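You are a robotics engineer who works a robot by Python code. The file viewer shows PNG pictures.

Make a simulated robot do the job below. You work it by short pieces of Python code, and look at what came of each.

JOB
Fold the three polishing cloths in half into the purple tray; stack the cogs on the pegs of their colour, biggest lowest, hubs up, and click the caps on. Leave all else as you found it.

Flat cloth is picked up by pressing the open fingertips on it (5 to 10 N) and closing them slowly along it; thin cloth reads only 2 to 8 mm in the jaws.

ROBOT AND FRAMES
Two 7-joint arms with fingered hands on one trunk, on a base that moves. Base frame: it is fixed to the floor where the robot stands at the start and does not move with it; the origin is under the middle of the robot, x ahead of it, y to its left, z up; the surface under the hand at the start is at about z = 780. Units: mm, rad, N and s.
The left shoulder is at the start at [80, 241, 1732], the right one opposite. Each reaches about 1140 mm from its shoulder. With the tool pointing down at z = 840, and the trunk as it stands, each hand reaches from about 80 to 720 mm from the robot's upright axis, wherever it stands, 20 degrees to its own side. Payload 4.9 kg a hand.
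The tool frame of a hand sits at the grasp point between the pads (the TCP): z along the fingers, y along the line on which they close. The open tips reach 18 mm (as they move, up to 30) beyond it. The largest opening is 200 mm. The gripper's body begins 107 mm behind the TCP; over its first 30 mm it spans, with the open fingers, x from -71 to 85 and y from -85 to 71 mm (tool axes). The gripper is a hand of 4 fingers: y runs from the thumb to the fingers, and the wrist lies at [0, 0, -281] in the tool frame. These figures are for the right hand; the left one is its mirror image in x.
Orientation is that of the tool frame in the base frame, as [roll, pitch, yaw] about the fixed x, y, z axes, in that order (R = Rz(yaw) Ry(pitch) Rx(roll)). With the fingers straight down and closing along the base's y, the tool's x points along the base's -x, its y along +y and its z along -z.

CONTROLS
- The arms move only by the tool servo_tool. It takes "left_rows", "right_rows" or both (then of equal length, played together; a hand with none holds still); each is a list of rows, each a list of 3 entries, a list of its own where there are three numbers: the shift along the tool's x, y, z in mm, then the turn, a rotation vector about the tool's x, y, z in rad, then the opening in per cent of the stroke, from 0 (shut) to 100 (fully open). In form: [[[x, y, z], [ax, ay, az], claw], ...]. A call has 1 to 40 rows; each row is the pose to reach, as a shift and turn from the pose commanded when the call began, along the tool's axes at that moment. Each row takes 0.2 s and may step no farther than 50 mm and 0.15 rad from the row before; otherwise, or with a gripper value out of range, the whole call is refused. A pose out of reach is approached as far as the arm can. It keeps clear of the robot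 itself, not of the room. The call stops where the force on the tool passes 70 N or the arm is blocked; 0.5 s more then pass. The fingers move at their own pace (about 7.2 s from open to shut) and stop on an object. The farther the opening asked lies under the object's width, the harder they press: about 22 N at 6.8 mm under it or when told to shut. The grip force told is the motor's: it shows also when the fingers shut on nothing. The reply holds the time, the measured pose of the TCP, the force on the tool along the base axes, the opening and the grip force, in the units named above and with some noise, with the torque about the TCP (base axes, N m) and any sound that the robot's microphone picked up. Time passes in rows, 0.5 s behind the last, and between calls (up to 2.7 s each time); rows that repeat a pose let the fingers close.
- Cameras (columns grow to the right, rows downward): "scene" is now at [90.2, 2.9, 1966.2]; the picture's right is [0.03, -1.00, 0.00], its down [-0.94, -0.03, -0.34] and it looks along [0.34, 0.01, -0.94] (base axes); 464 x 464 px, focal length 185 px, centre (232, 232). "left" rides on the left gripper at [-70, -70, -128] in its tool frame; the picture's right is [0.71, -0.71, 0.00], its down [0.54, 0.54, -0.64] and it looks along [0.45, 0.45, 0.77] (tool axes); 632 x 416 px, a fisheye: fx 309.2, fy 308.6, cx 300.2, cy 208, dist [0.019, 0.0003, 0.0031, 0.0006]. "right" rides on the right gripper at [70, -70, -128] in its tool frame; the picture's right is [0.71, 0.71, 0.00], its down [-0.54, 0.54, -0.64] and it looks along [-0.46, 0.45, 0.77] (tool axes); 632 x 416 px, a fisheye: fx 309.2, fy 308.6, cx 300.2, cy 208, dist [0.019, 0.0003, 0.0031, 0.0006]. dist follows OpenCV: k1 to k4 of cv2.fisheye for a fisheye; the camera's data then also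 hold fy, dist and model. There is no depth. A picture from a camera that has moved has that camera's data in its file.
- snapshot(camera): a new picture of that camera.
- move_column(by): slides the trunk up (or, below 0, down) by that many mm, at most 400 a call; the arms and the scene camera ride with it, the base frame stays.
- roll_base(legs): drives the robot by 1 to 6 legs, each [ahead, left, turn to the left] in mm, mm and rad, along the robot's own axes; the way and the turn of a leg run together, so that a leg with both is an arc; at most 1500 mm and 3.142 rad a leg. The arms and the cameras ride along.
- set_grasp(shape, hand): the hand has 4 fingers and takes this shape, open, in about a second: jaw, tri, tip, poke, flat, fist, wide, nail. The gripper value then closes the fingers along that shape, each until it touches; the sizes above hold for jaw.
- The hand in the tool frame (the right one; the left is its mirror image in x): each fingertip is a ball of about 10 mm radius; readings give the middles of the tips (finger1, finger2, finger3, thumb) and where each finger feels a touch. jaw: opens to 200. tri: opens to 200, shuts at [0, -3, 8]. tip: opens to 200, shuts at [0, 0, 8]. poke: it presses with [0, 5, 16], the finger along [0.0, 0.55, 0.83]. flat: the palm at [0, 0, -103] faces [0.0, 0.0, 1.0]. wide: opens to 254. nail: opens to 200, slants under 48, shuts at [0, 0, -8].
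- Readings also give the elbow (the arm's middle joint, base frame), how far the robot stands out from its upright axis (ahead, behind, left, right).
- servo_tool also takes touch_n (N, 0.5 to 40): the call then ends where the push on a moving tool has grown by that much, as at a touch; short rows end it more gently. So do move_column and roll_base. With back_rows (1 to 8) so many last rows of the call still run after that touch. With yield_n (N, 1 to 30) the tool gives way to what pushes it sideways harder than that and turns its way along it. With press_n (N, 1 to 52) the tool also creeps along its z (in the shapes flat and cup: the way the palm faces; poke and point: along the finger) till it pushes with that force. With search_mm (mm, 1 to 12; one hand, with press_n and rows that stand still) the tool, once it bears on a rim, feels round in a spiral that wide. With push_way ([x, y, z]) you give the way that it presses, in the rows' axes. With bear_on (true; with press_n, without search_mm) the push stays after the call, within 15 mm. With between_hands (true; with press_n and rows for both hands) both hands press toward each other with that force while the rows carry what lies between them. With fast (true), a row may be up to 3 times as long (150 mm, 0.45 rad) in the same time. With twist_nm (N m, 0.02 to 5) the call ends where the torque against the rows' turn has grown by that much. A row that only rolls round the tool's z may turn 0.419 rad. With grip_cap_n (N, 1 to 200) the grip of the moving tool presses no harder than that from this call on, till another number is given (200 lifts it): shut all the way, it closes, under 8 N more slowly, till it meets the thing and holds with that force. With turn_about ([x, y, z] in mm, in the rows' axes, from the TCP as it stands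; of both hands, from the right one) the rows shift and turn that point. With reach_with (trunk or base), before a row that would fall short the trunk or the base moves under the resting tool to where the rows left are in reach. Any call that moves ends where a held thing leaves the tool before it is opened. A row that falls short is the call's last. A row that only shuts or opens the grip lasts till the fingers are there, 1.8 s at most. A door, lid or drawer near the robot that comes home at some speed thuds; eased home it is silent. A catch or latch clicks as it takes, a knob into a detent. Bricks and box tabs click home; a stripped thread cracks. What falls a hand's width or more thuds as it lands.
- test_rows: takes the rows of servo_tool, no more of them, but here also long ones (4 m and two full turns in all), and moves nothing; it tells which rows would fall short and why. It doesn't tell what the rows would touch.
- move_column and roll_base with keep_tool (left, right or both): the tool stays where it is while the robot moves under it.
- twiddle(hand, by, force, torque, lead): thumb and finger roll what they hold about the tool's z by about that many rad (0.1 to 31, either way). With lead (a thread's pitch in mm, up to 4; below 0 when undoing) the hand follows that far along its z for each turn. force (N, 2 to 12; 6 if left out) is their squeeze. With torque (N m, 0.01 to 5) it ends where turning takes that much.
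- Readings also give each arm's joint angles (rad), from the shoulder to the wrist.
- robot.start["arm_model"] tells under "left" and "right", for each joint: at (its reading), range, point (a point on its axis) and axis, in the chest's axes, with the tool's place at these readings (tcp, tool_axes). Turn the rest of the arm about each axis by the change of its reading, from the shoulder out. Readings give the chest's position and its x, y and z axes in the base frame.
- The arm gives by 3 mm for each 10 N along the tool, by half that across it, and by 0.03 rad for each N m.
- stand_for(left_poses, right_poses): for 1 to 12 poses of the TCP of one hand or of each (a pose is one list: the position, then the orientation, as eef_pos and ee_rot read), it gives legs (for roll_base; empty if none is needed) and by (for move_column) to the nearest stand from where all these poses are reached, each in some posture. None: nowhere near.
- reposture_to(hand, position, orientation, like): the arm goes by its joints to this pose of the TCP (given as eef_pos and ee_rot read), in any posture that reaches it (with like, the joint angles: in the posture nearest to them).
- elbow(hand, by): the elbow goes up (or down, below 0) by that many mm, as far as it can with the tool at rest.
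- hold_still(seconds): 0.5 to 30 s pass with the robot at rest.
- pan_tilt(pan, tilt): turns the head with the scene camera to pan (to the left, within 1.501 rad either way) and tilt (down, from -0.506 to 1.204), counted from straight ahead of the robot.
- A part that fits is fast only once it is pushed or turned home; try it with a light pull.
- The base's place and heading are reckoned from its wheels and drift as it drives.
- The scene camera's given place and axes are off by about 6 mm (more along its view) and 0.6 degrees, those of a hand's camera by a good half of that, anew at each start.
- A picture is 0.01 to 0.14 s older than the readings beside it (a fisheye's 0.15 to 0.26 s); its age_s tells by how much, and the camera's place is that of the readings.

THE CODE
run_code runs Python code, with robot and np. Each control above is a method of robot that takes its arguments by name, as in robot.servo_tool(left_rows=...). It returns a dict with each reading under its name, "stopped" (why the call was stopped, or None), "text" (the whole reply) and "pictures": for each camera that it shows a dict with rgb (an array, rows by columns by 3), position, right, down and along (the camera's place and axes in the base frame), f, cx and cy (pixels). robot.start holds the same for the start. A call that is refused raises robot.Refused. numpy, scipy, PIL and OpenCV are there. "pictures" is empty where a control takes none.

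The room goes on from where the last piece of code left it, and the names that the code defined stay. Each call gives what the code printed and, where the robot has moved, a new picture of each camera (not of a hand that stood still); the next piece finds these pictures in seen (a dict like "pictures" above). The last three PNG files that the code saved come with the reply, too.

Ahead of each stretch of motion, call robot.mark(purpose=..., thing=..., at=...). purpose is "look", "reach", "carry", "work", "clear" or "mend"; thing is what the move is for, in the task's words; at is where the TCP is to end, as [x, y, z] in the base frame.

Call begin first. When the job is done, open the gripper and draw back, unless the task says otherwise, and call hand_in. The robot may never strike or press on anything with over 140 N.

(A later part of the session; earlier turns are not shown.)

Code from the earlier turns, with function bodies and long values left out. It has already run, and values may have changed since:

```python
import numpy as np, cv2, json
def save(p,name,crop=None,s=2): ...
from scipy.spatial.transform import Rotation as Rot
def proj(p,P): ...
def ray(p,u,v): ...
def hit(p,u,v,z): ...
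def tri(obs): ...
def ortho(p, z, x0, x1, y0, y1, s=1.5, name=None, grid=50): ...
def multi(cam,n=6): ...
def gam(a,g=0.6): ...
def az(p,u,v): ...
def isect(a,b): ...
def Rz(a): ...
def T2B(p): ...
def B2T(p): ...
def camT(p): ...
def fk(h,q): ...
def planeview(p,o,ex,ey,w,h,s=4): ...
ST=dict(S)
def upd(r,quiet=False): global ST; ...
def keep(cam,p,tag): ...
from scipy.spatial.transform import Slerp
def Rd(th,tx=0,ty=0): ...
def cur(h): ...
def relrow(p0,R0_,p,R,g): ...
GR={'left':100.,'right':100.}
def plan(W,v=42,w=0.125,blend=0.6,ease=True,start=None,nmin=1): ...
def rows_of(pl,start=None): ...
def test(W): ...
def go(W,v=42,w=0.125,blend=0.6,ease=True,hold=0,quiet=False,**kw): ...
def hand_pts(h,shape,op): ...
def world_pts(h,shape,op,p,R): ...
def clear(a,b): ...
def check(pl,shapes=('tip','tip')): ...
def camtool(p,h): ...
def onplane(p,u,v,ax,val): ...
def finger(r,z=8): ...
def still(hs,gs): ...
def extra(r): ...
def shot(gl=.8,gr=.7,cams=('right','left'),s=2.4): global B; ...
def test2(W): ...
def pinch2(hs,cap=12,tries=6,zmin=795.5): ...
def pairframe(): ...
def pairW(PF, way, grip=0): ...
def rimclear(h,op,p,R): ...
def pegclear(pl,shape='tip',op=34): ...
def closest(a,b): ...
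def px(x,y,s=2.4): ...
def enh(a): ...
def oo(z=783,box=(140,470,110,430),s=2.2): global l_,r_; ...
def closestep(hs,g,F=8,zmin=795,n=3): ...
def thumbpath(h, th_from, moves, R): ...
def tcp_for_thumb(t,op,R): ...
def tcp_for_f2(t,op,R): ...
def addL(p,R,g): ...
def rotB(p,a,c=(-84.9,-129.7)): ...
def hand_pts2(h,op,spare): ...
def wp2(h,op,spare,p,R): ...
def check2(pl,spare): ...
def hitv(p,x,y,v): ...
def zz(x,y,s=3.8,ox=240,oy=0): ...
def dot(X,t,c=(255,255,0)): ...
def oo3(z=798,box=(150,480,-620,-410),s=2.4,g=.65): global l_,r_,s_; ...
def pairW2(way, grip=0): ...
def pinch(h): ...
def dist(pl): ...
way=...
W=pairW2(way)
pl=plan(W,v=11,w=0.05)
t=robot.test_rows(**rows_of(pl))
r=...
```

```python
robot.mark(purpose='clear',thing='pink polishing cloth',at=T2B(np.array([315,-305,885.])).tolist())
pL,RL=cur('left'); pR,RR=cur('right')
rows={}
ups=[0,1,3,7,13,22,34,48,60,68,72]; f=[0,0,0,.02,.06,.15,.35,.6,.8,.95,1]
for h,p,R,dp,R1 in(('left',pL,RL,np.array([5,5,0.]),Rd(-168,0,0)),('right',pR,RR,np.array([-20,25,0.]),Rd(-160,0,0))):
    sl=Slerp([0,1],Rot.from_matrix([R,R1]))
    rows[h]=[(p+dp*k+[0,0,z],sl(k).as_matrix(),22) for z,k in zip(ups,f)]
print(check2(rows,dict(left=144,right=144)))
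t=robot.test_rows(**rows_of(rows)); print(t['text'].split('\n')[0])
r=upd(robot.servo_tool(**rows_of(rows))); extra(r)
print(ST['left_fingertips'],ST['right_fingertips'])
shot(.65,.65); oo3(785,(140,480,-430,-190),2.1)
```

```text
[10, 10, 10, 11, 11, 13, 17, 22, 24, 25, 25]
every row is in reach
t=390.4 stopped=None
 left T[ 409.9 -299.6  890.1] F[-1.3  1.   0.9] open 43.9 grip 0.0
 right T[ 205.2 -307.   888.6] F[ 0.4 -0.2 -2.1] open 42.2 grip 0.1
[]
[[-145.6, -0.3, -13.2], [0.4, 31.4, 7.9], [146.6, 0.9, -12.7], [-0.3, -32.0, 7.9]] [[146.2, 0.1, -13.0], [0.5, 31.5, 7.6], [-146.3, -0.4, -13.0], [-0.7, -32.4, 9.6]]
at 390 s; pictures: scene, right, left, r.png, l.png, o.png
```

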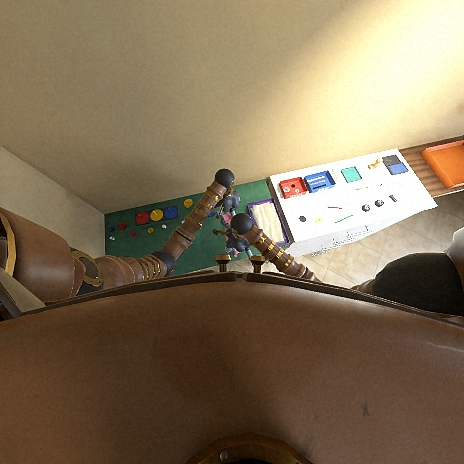

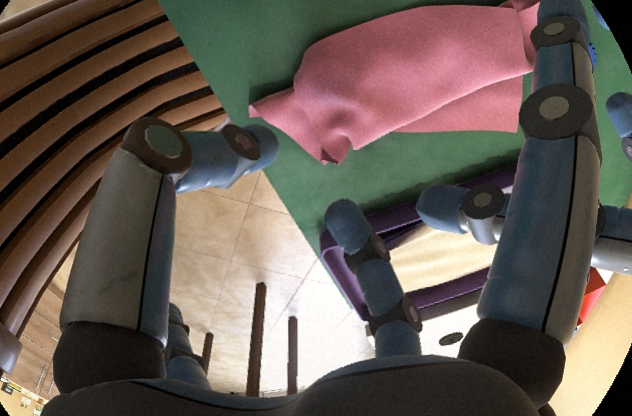

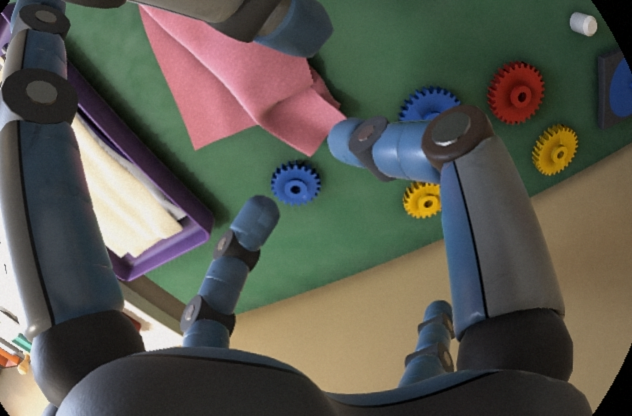

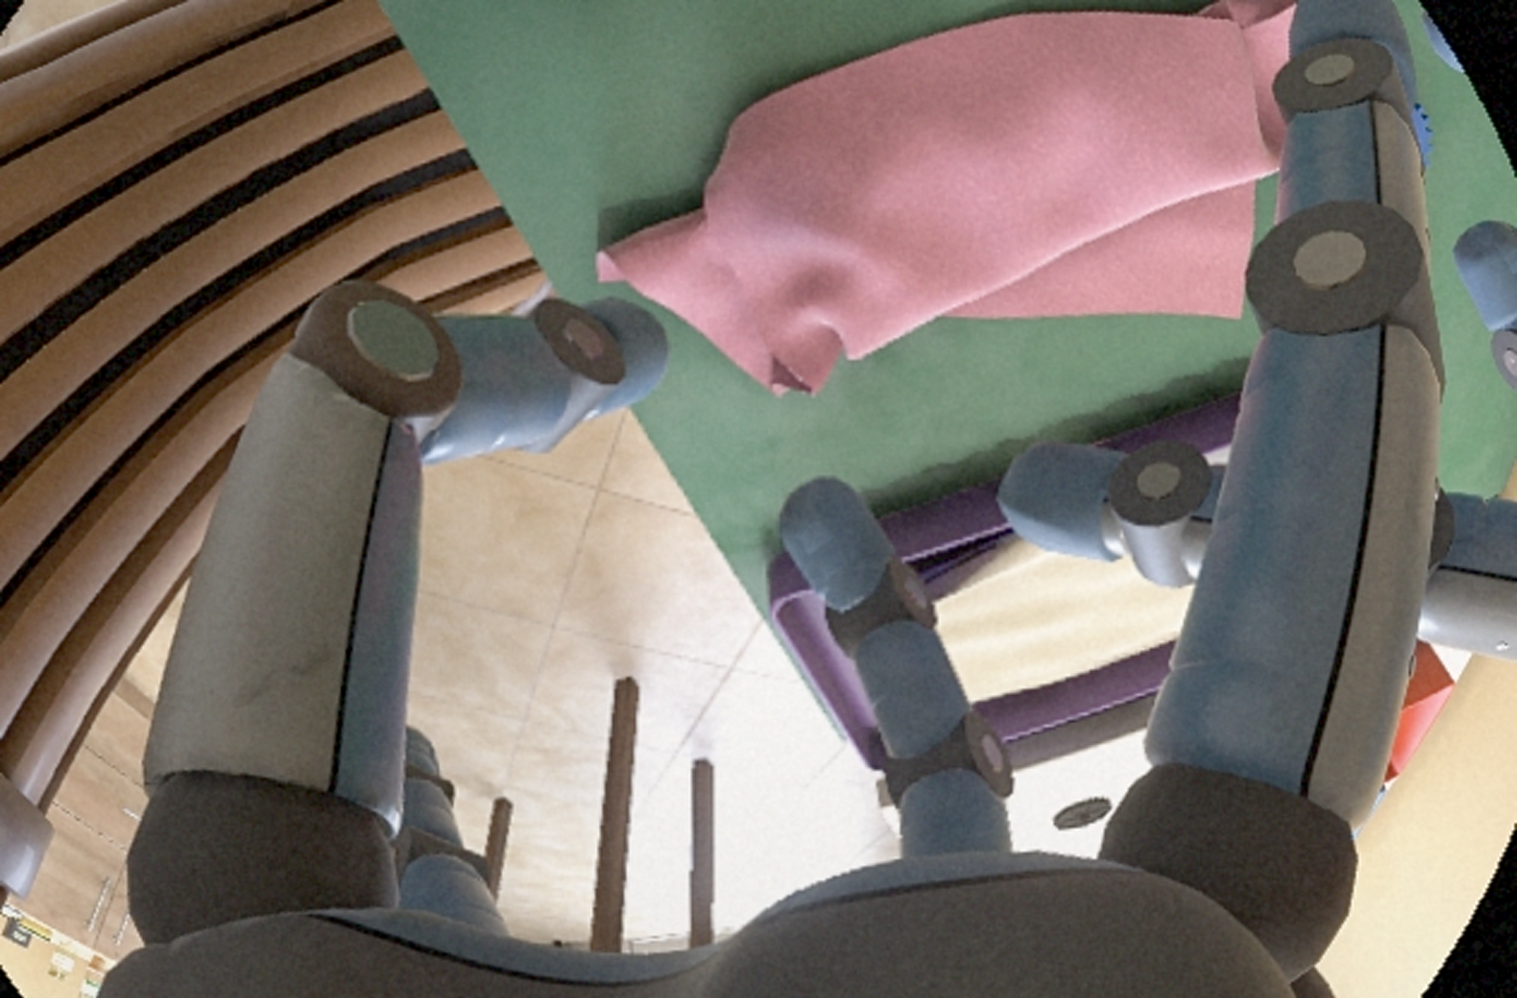

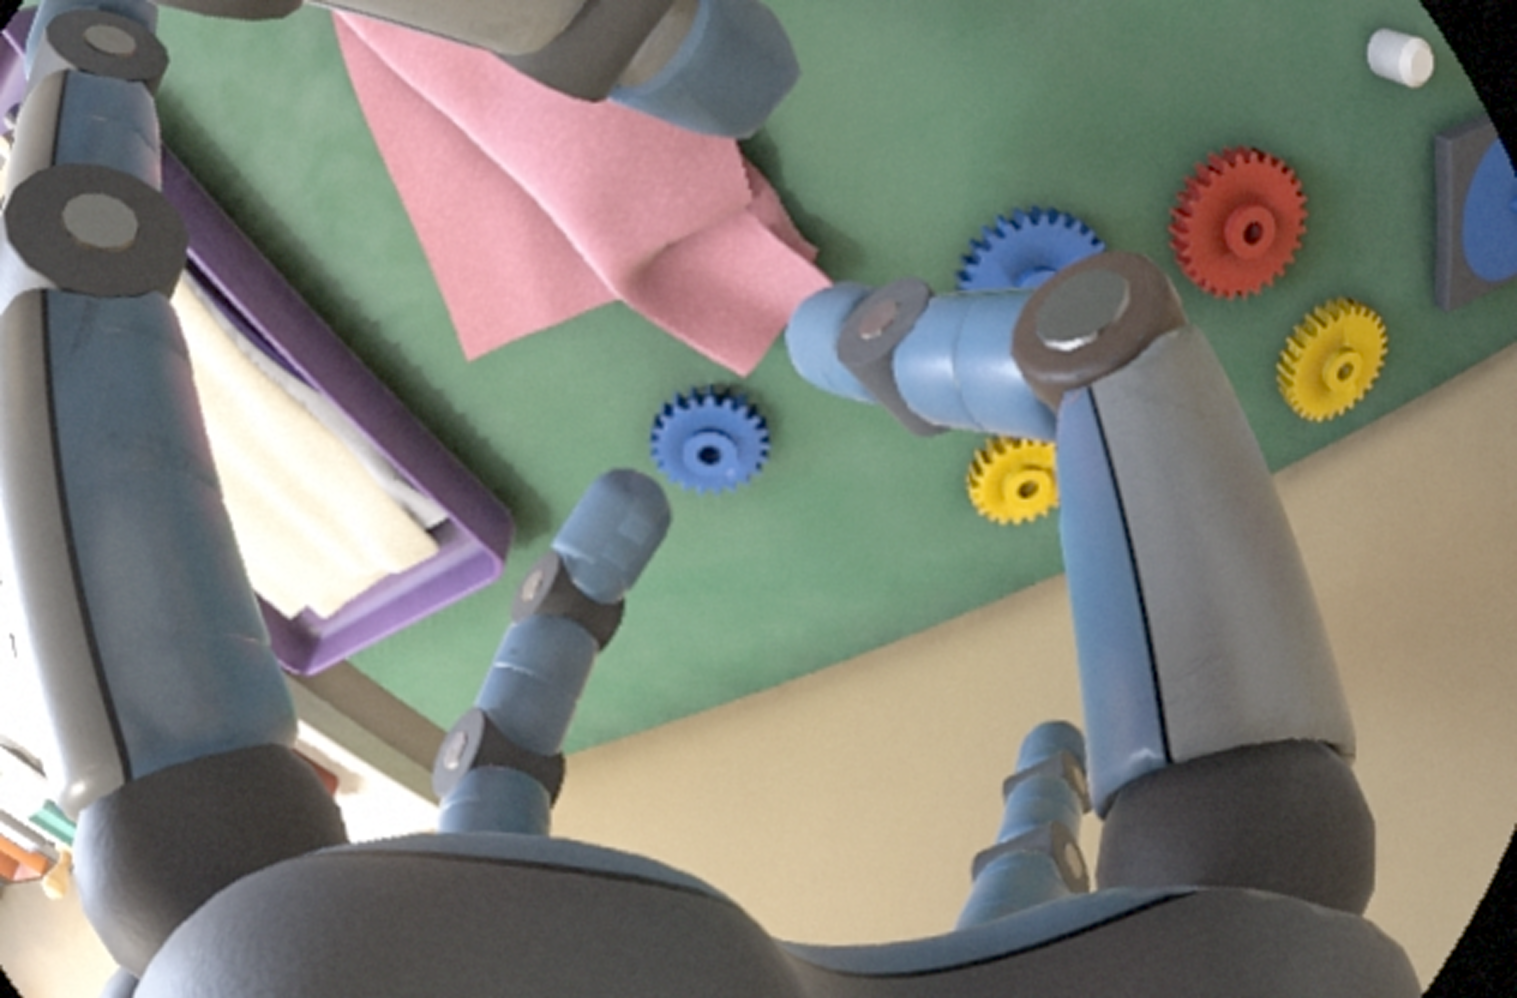

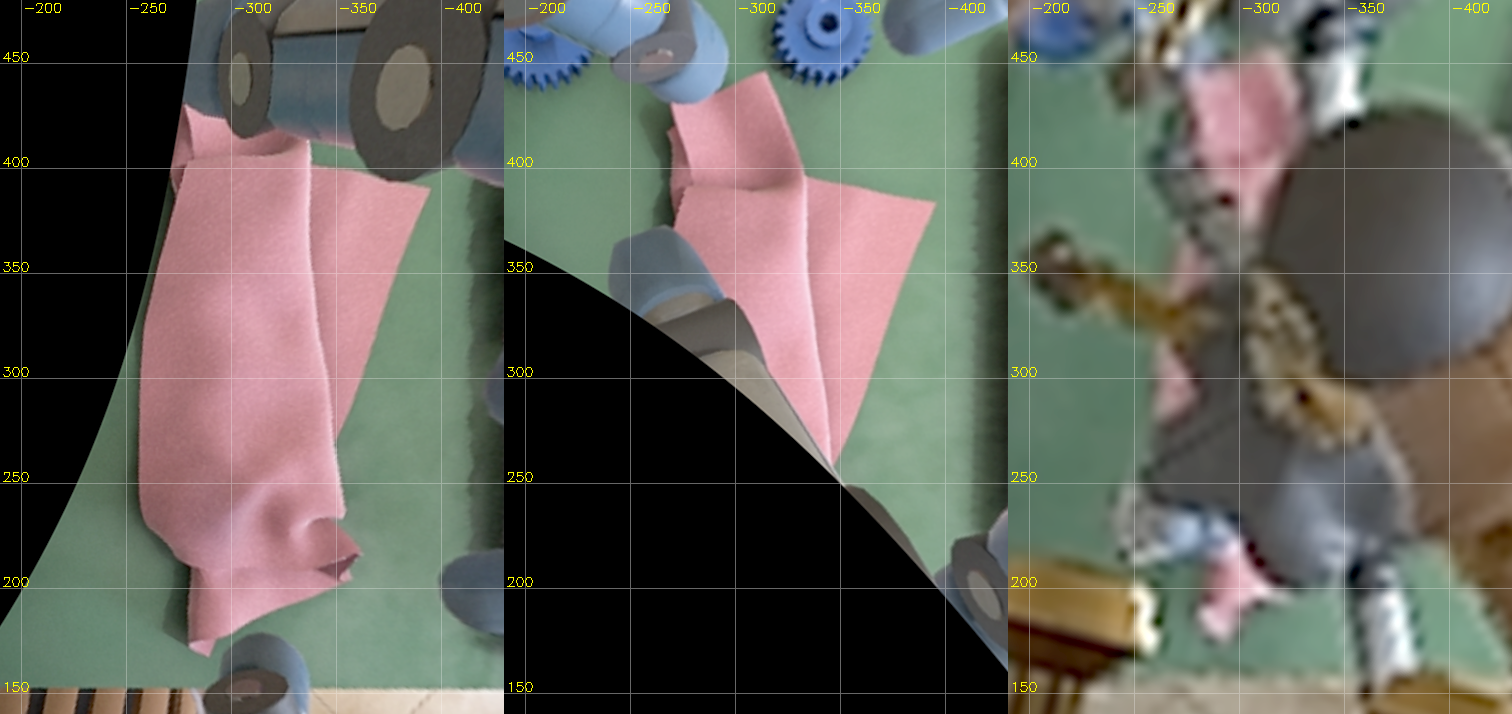

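```python
r_=camT(multi('right',8)); l_=camT(multi('left',8))
def con(im,lo=.02,hi=.995,g=1.0):
    im=im.astype(np.float32); a,b=np.quantile(im,lo),np.quantile(im,hi); return (np.clip((im-a)/(b-a),0,1)**g*255).astype(np.uint8)
save(con(r_['rgb'],g=.9),'z1.png',(235,20,400,180),7)
save(con(l_['rgb'],g=1.1),'z2.png',(180,20,380,170),7)
save(con(r_['rgb'],g=.9),'z3.png',(440,0,560,140),7)
```

```text
at 390 s; pictures: z1.png, z2.png, z3.png
```

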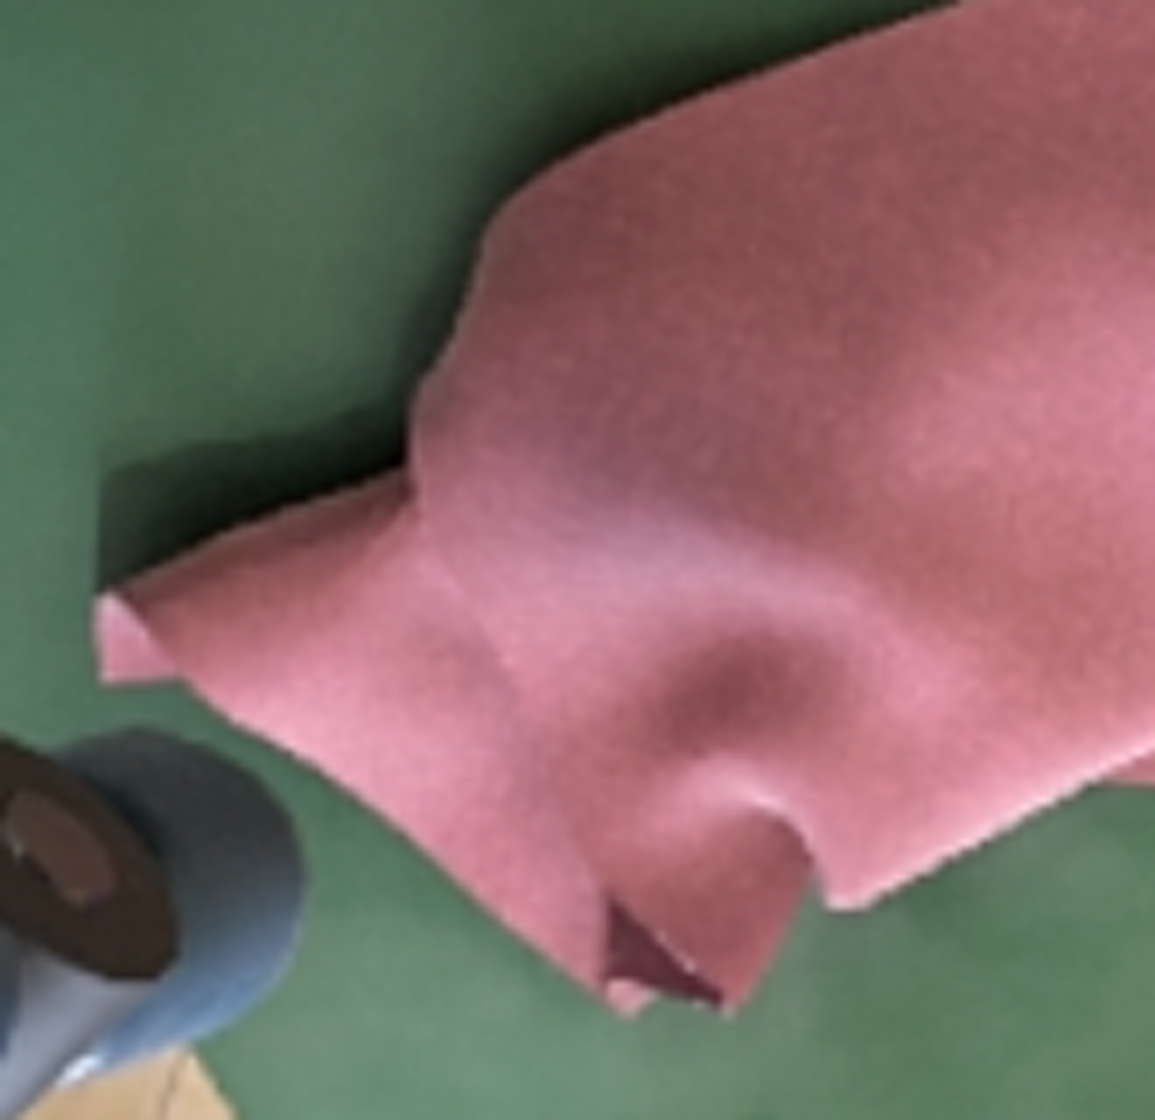

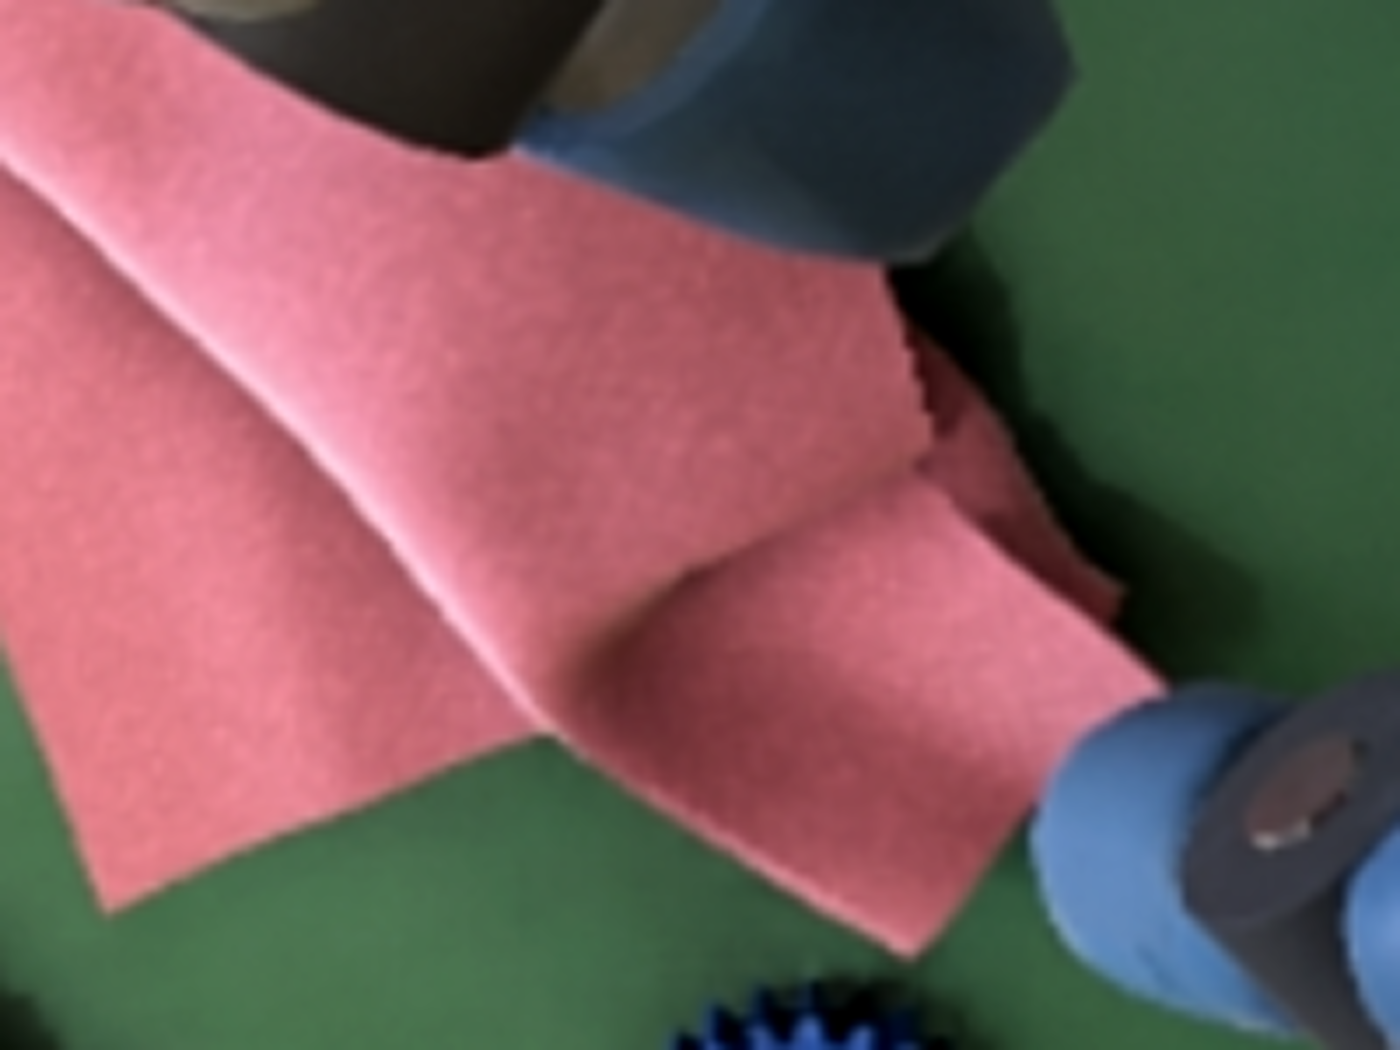

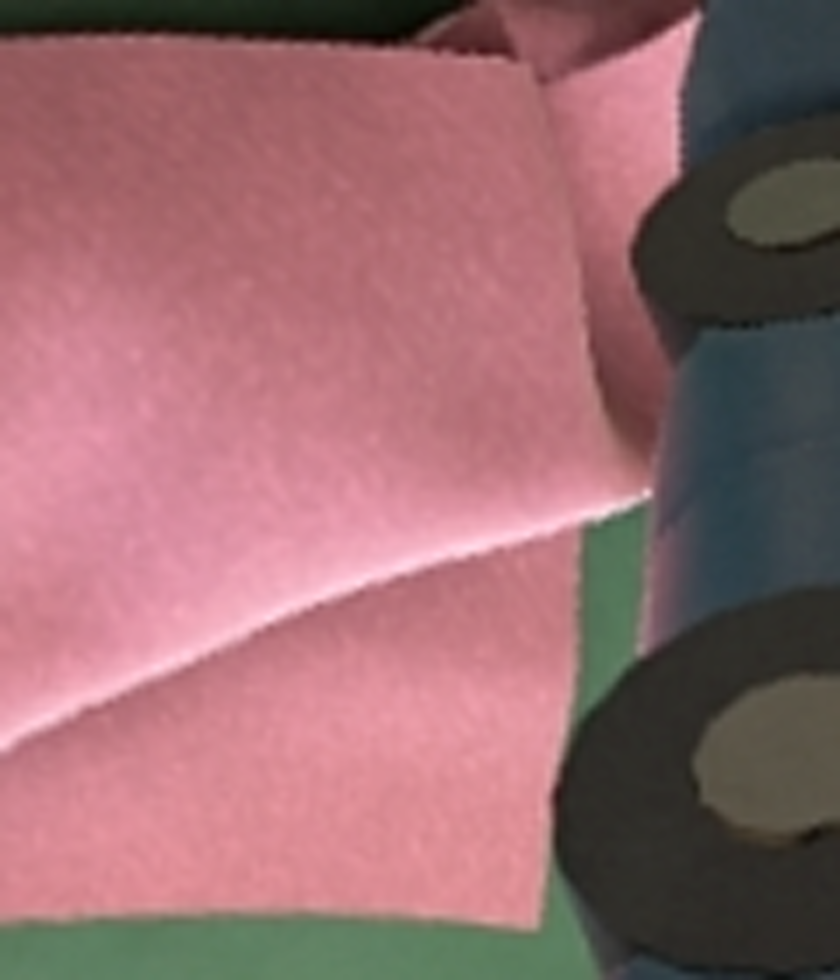

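```python
def zp(x,y,ox,oy,s): return (ox+(x+.5)/s-.5,oy+(y+.5)/s-.5)
print('F',tri([(r_,*zp(540,928,440,0,7)),(l_,*zp(108,913,180,20,7))]))
print('pleat end',tri([(r_,*zp(535,65,440,0,7)),(l_,*zp(935,445,180,20,7))]))
print('pleat root',tri([(r_,*zp(650,480,440,0,7)),(l_,*zp(550,700,180,20,7))]))
for z in (790,800,810):
    print(z,[hit(r_,*zp(*q,235,20,7),z).round().tolist()[:2] for q in [(500,205),(410,420),(100,600),(105,680),(620,1010),(730,1010),(840,905)]],[hit(l_,*zp(*q,180,20,7),z).round().tolist()[:2] for q in [(910,958),(1170,690),(1122,590),(920,480)]])
```

```text
F (array([ 379.45021433, -382.14194678,  803.19832838]), [1.0163804021525795, 1.0163804021524758])
pleat end (array([ 383.04588226, -272.00298881,  815.94873084]), [0.4722368727240455, 0.47223687272425846])
pleat root (array([ 380.51881194, -312.9175182 ,  830.51320896]), [0.8717769355541045, 0.8717769355538979])
790 [[232.0, -258.0], [214.0, -275.0], [174.0, -279.0], [170.0, -288.0], [205.0, -353.0], [217.0, -359.0], [235.0, -350.0]] [[443.0, -313.0], [429.0, -269.0], [415.0, -267.0], [393.0, -279.0]]
800 [[233.0, -256.0], [215.0, -273.0], [177.0, -276.0], [173.0, -285.0], [207.0, -347.0], [219.0, -352.0], [235.0, -344.0]] [[438.0, -310.0], [424.0, -268.0], [412.0, -266.0], [390.0, -278.0]]
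810 [[233.0, -254.0], [216.0, -270.0], [180.0, -274.0], [176.0, -282.0], [209.0, -341.0], [220.0, -346.0], [236.0, -339.0]] [[433.0, -307.0], [420.0, -267.0], [408.0, -265.0], [387.0, -276.0]]
at 390 s; pictures: none, as the robot has not moved
```

```python
RL=Rd(-168,8,1); RR=Rd(-161,8,0); op=43
fl=np.array([409,-285.]); fr=np.array([236,-273.])
W={'left':[(tcp_for_f2([*fl,835],op,RL),RL,22),(tcp_for_f2([*fl,800],op,RL),RL,22)],'right':[(tcp_for_f2([*fr,835],op,RR),RR,22),(tcp_for_f2([*fr,800],op,RR),RR,22)]}
print([w[-1][0].round() for w in W.values()])
for thL in (-174,-171,-168,-165):
    print(thL,[round(clear(wp2('left',op,146,tcp_for_f2([*fl,800],op,Rd(thL,8,1)),Rd(thL,8,1)),wp2('right',op,146,tcp_for_f2([*fr,800],op,Rd(thR,8,0)),Rd(thR,8,0)))) for thR in (-174,-170,-166,-162,-158)])
```

```text
[array([ 403., -256.,  812.]), array([ 226., -245.,  812.])]
-174 [3, 7, 6, 5, 4]
-171 [4, 3, 2, 1, 0]
-168 [0, 0, 0, -1, -3]
-165 [-3, -4, -1, -3, -4]
at 390 s; pictures: none, as the robot has not moved
```

```python
res=[]
for fl_,fr_ in [((412,-285),(232,-276)),((414,-287),(228,-282))]:
  for thL in (-190,-185,-180,-175,-170,-160,-150,-140):
    a=wp2('left',op,146,tcp_for_f2([*fl_,800],op,Rd(thL,8,1)),Rd(thL,8,1))
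    row=[round(clear(a,wp2('right',op,146,tcp_for_f2([*fr_,800],op,Rd(thR,8,0)),Rd(thR,8,0)))) for thR in (-185,-180,-175,-170,-160,-150,-140,-130,-120)]
    print(fl_,thL,row)
```

```text
(412, -285) -190 [-11, -18, -20, -16, -1, 12, 24, 36, 39]
(412, -285) -185 [-19, -21, -15, -9, 5, 19, 31, 29, 26]
(412, -285) -180 [-24, -17, -9, -2, 12, 21, 19, 17, 14]
(412, -285) -175 [-18, -10, -2, 6, 14, 11, 9, 6, 2]
(412, -285) -170 [-12, -3, 6, 10, 7, 4, 0, -4, -8]
(412, -285) -160 [-3, 5, 0, -2, 4, -1, -7, -13, -16]
(412, -285) -150 [1, -1, -10, -13, -1, 6, 2, 3, 7]
(412, -285) -140 [-6, -4, -14, -20, -9, 5, 6, 8, 10]
(414, -287) -190 [-7, -13, -21, -19, -5, 10, 23, 35, 45]
(414, -287) -185 [-14, -20, -20, -13, 3, 17, 30, 35, 32]
(414, -287) -180 [-19, -17, -12, -4, 10, 24, 26, 23, 20]
(414, -287) -175 [-18, -12, -4, 3, 18, 19, 16, 12, 8]
(414, -287) -170 [-12, -5, 3, 11, 14, 11, 7, 3, -1]
(414, -287) -160 [-5, 4, 7, 4, 10, 5, 0, -7, -13]
(414, -287) -150 [6, 4, -4, -7, 5, 10, 5, 3, 6]
(414, -287) -140 [-2, -2, -14, -16, -6, 10, 12, 14, 16]
at 390 s; pictures: none, as the robot has not moved
```

```python
RL=Rd(-175,8,1); RR=Rd(-157,8,0)
fl=np.array([413,-286.]); fr=np.array([231,-278.])
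W={'left':[(tcp_for_f2([*fl,840],op,RL),RL,22),(tcp_for_f2([*fl,799],op,RL),RL,22)],'right':[(tcp_for_f2([*fr,840],op,RR),RR,22),(tcp_for_f2([*fr,799],op,RR),RR,22)]}
pl=plan(W,v=20); c=check2(pl,dict(left=146,right=146)); print(c)
t=robot.test_rows(**rows_of(pl)); print(t['text'].split('\n')[0])
if 'every row' in t['text'] and min(c)>8:
    robot.mark(purpose='mend',thing='pink polishing cloth',at=T2B(W['right'][-1][0]).tolist())
    r=go(W,v=20); extra(r)
    print(ST['left_fingertips'],ST['right_fingertips'])
    shot(.65,.65)
```

```text
[24, 23, 19, 17, 16, 15, 15]
every row is in reach
t=392.3 stopped=None
 left T[ 410.8 -255.1  810.6] F[-0.7  0.5  0.8] open 43.9 grip 0.0
 right T[ 218.9 -250.6  811.4] F[ 0.4 -0.4  1.3] open 42.2 grip 0.1
[]
[[-145.6, -0.3, -13.2], [0.4, 31.4, 7.9], [146.6, 0.9, -12.7], [-0.3, -32.0, 7.9]] [[146.2, 0.1, -13.0], [0.5, 31.5, 7.6], [-146.3, -0.4, -13.0], [-0.7, -32.4, 9.6]]
at 392 s; pictures: scene, right, left, r.png, l.png
```

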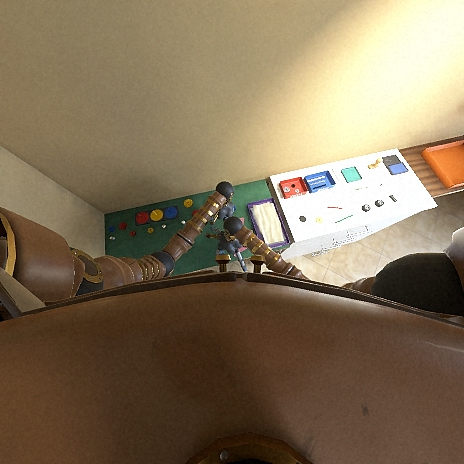

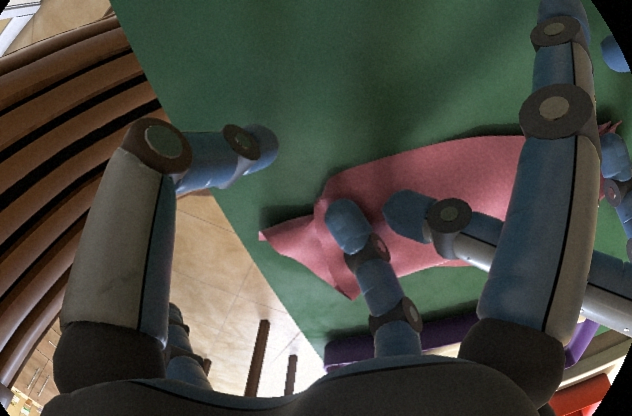

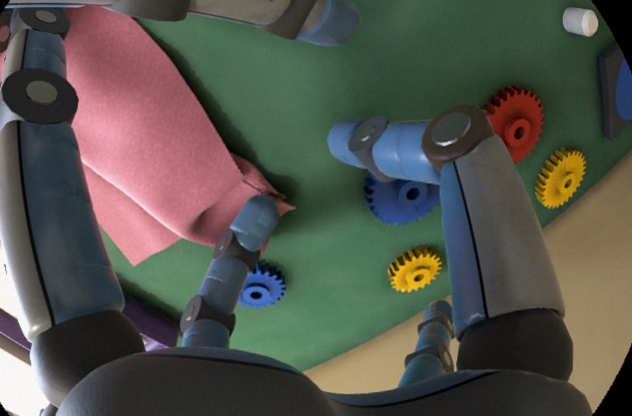

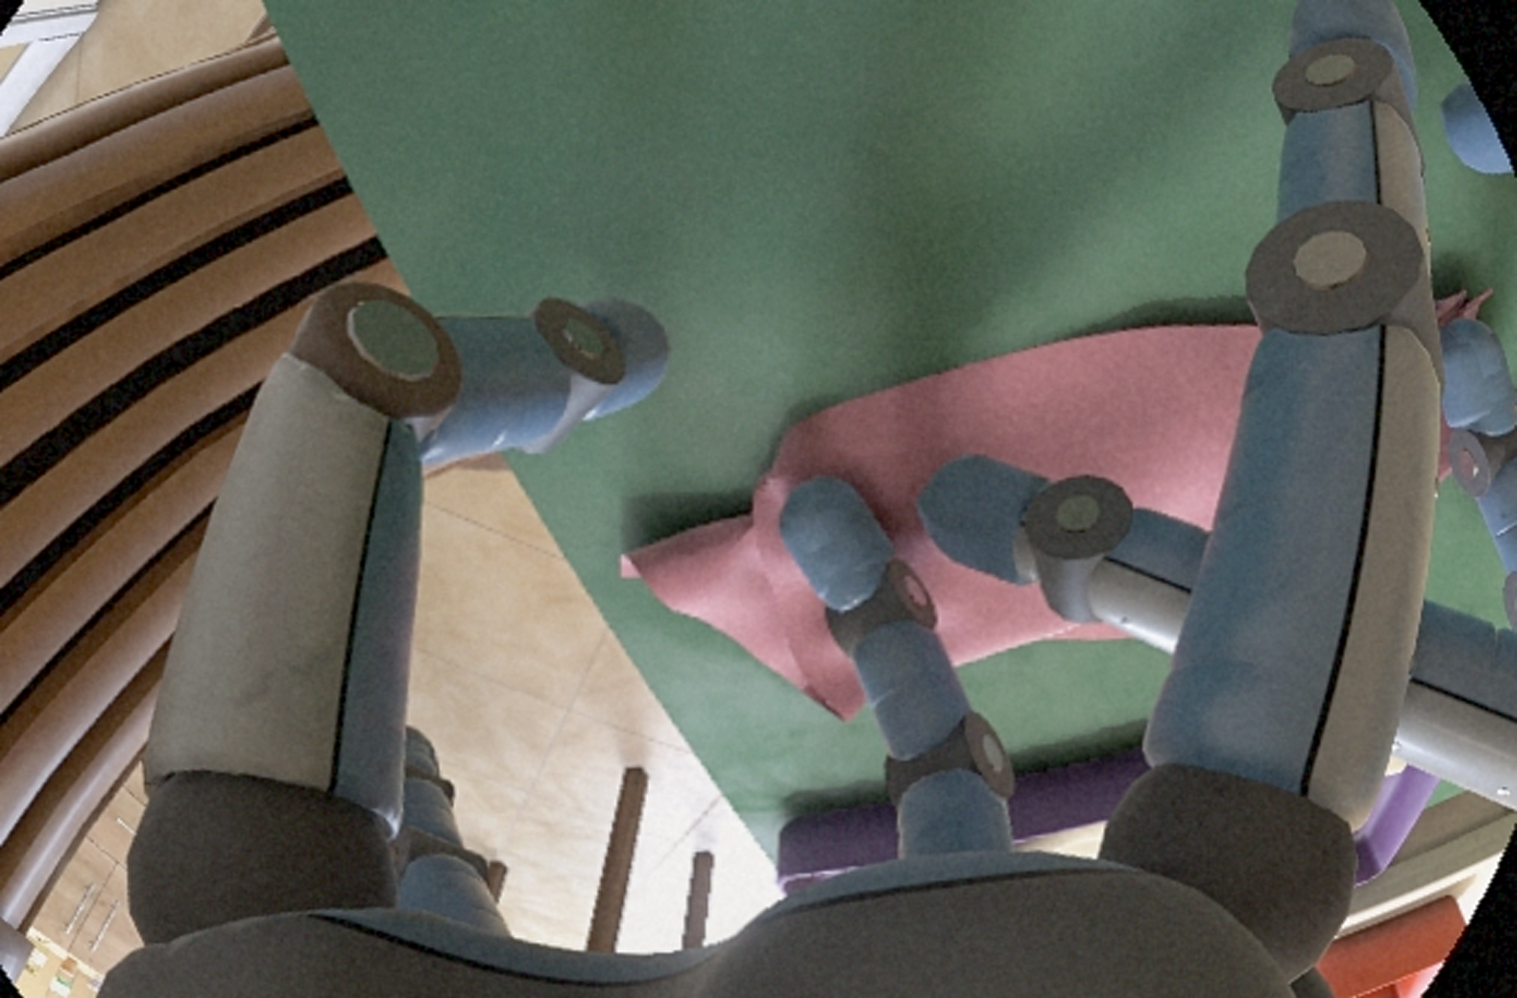

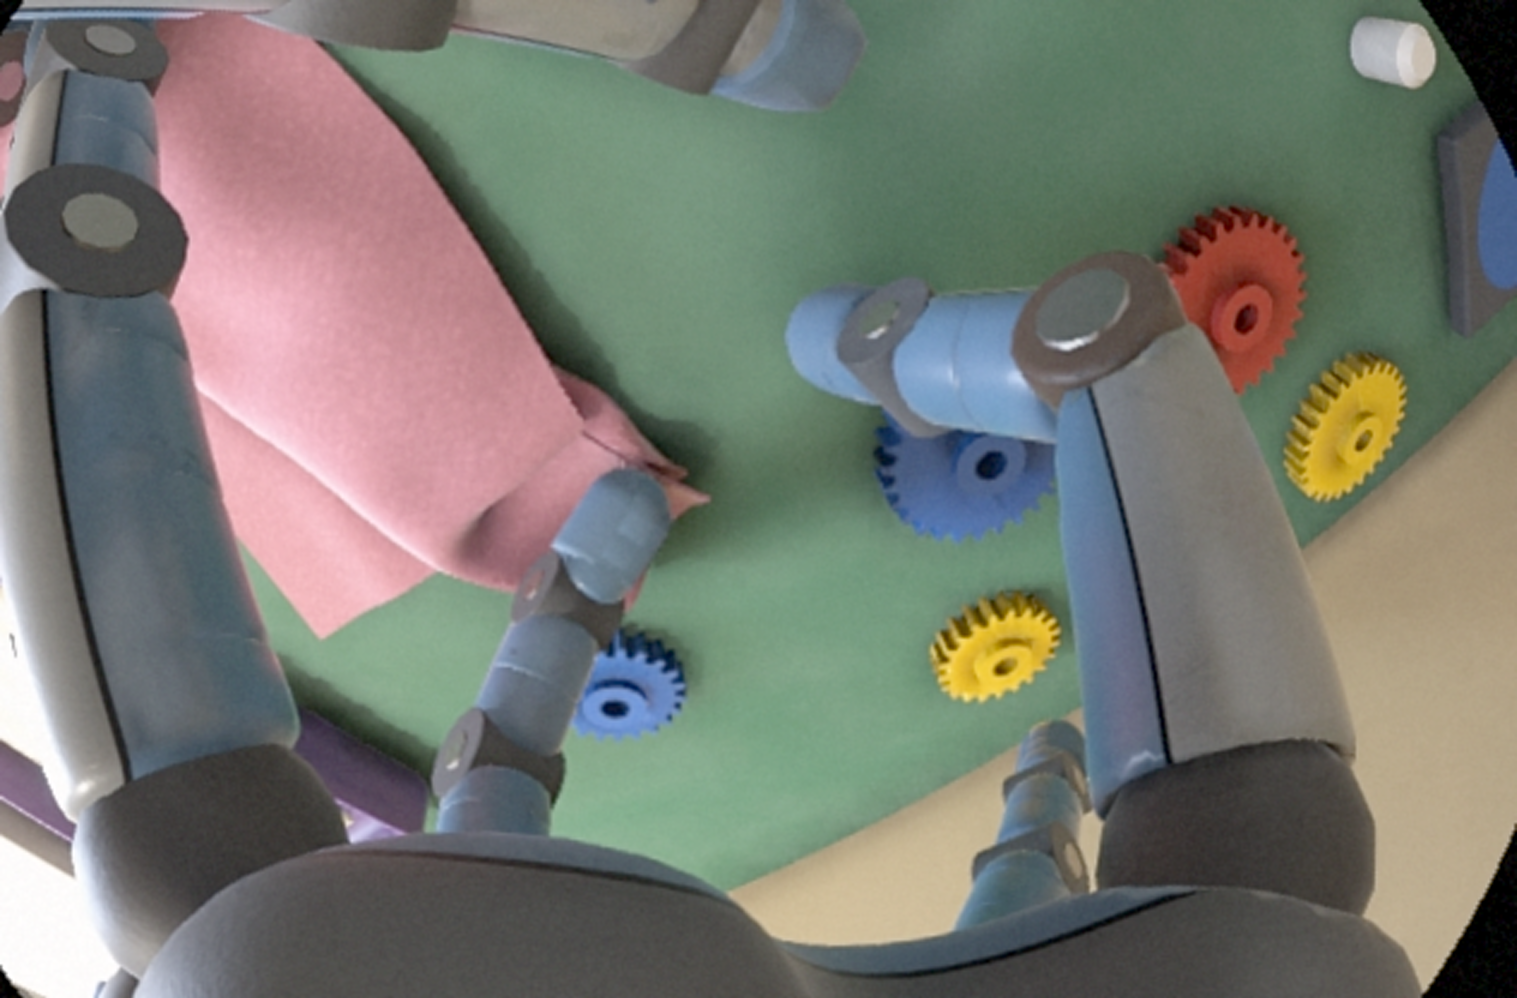

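```python
def drag(moves,press=6,step=8,pre=4,g=None):
    n=int(np.ceil(max(np.linalg.norm(m) for m in moves.values())/step)); kw={}
    for h,m in moves.items():
        p0,R0=cur(h); gg=GR[h] if g is None else g
        kw[h+'_rows']=[relrow(p0,R0,p0,R0,gg)]*pre+[relrow(p0,R0,p0+np.array([m[0],m[1],0])*k/n,R0,gg) for k in range(1,n+1)]
    r=upd(robot.servo_tool(press_n=press,**kw)); extra(r); return r
GR['left']=GR['right']=22
r=drag({'left':(-5,80),'right':(-14,80)})
print(ST['left_fingertips'],ST['right_fingertips'])
shot(.65,.65); oo3(787,(140,480,-420,-160),1.9)
```

```text
t=395.9 stopped=None
 left T[ 409.2 -170.   804. ] F[-0.  -0.1  1.4] open 44.2 grip 0.0
 right T[ 205.7 -175.1  802.8] F[ 1.4 -3.8  4.9] open 42.8 grip 0.1
[]
[[-145.6, -0.3, -13.2], [-0.4, 32.4, 8.2], [146.6, 0.9, -12.7], [-0.3, -32.0, 7.9]] [[146.2, 0.1, -13.0], [0.8, 29.6, 7.7], [-146.3, -0.4, -13.0], [-0.7, -32.4, 9.6]]
at 396 s; hardest press of base, trunk or arm so far: 36 N; pictures: scene, right, left, r.png, l.png, o.png
```

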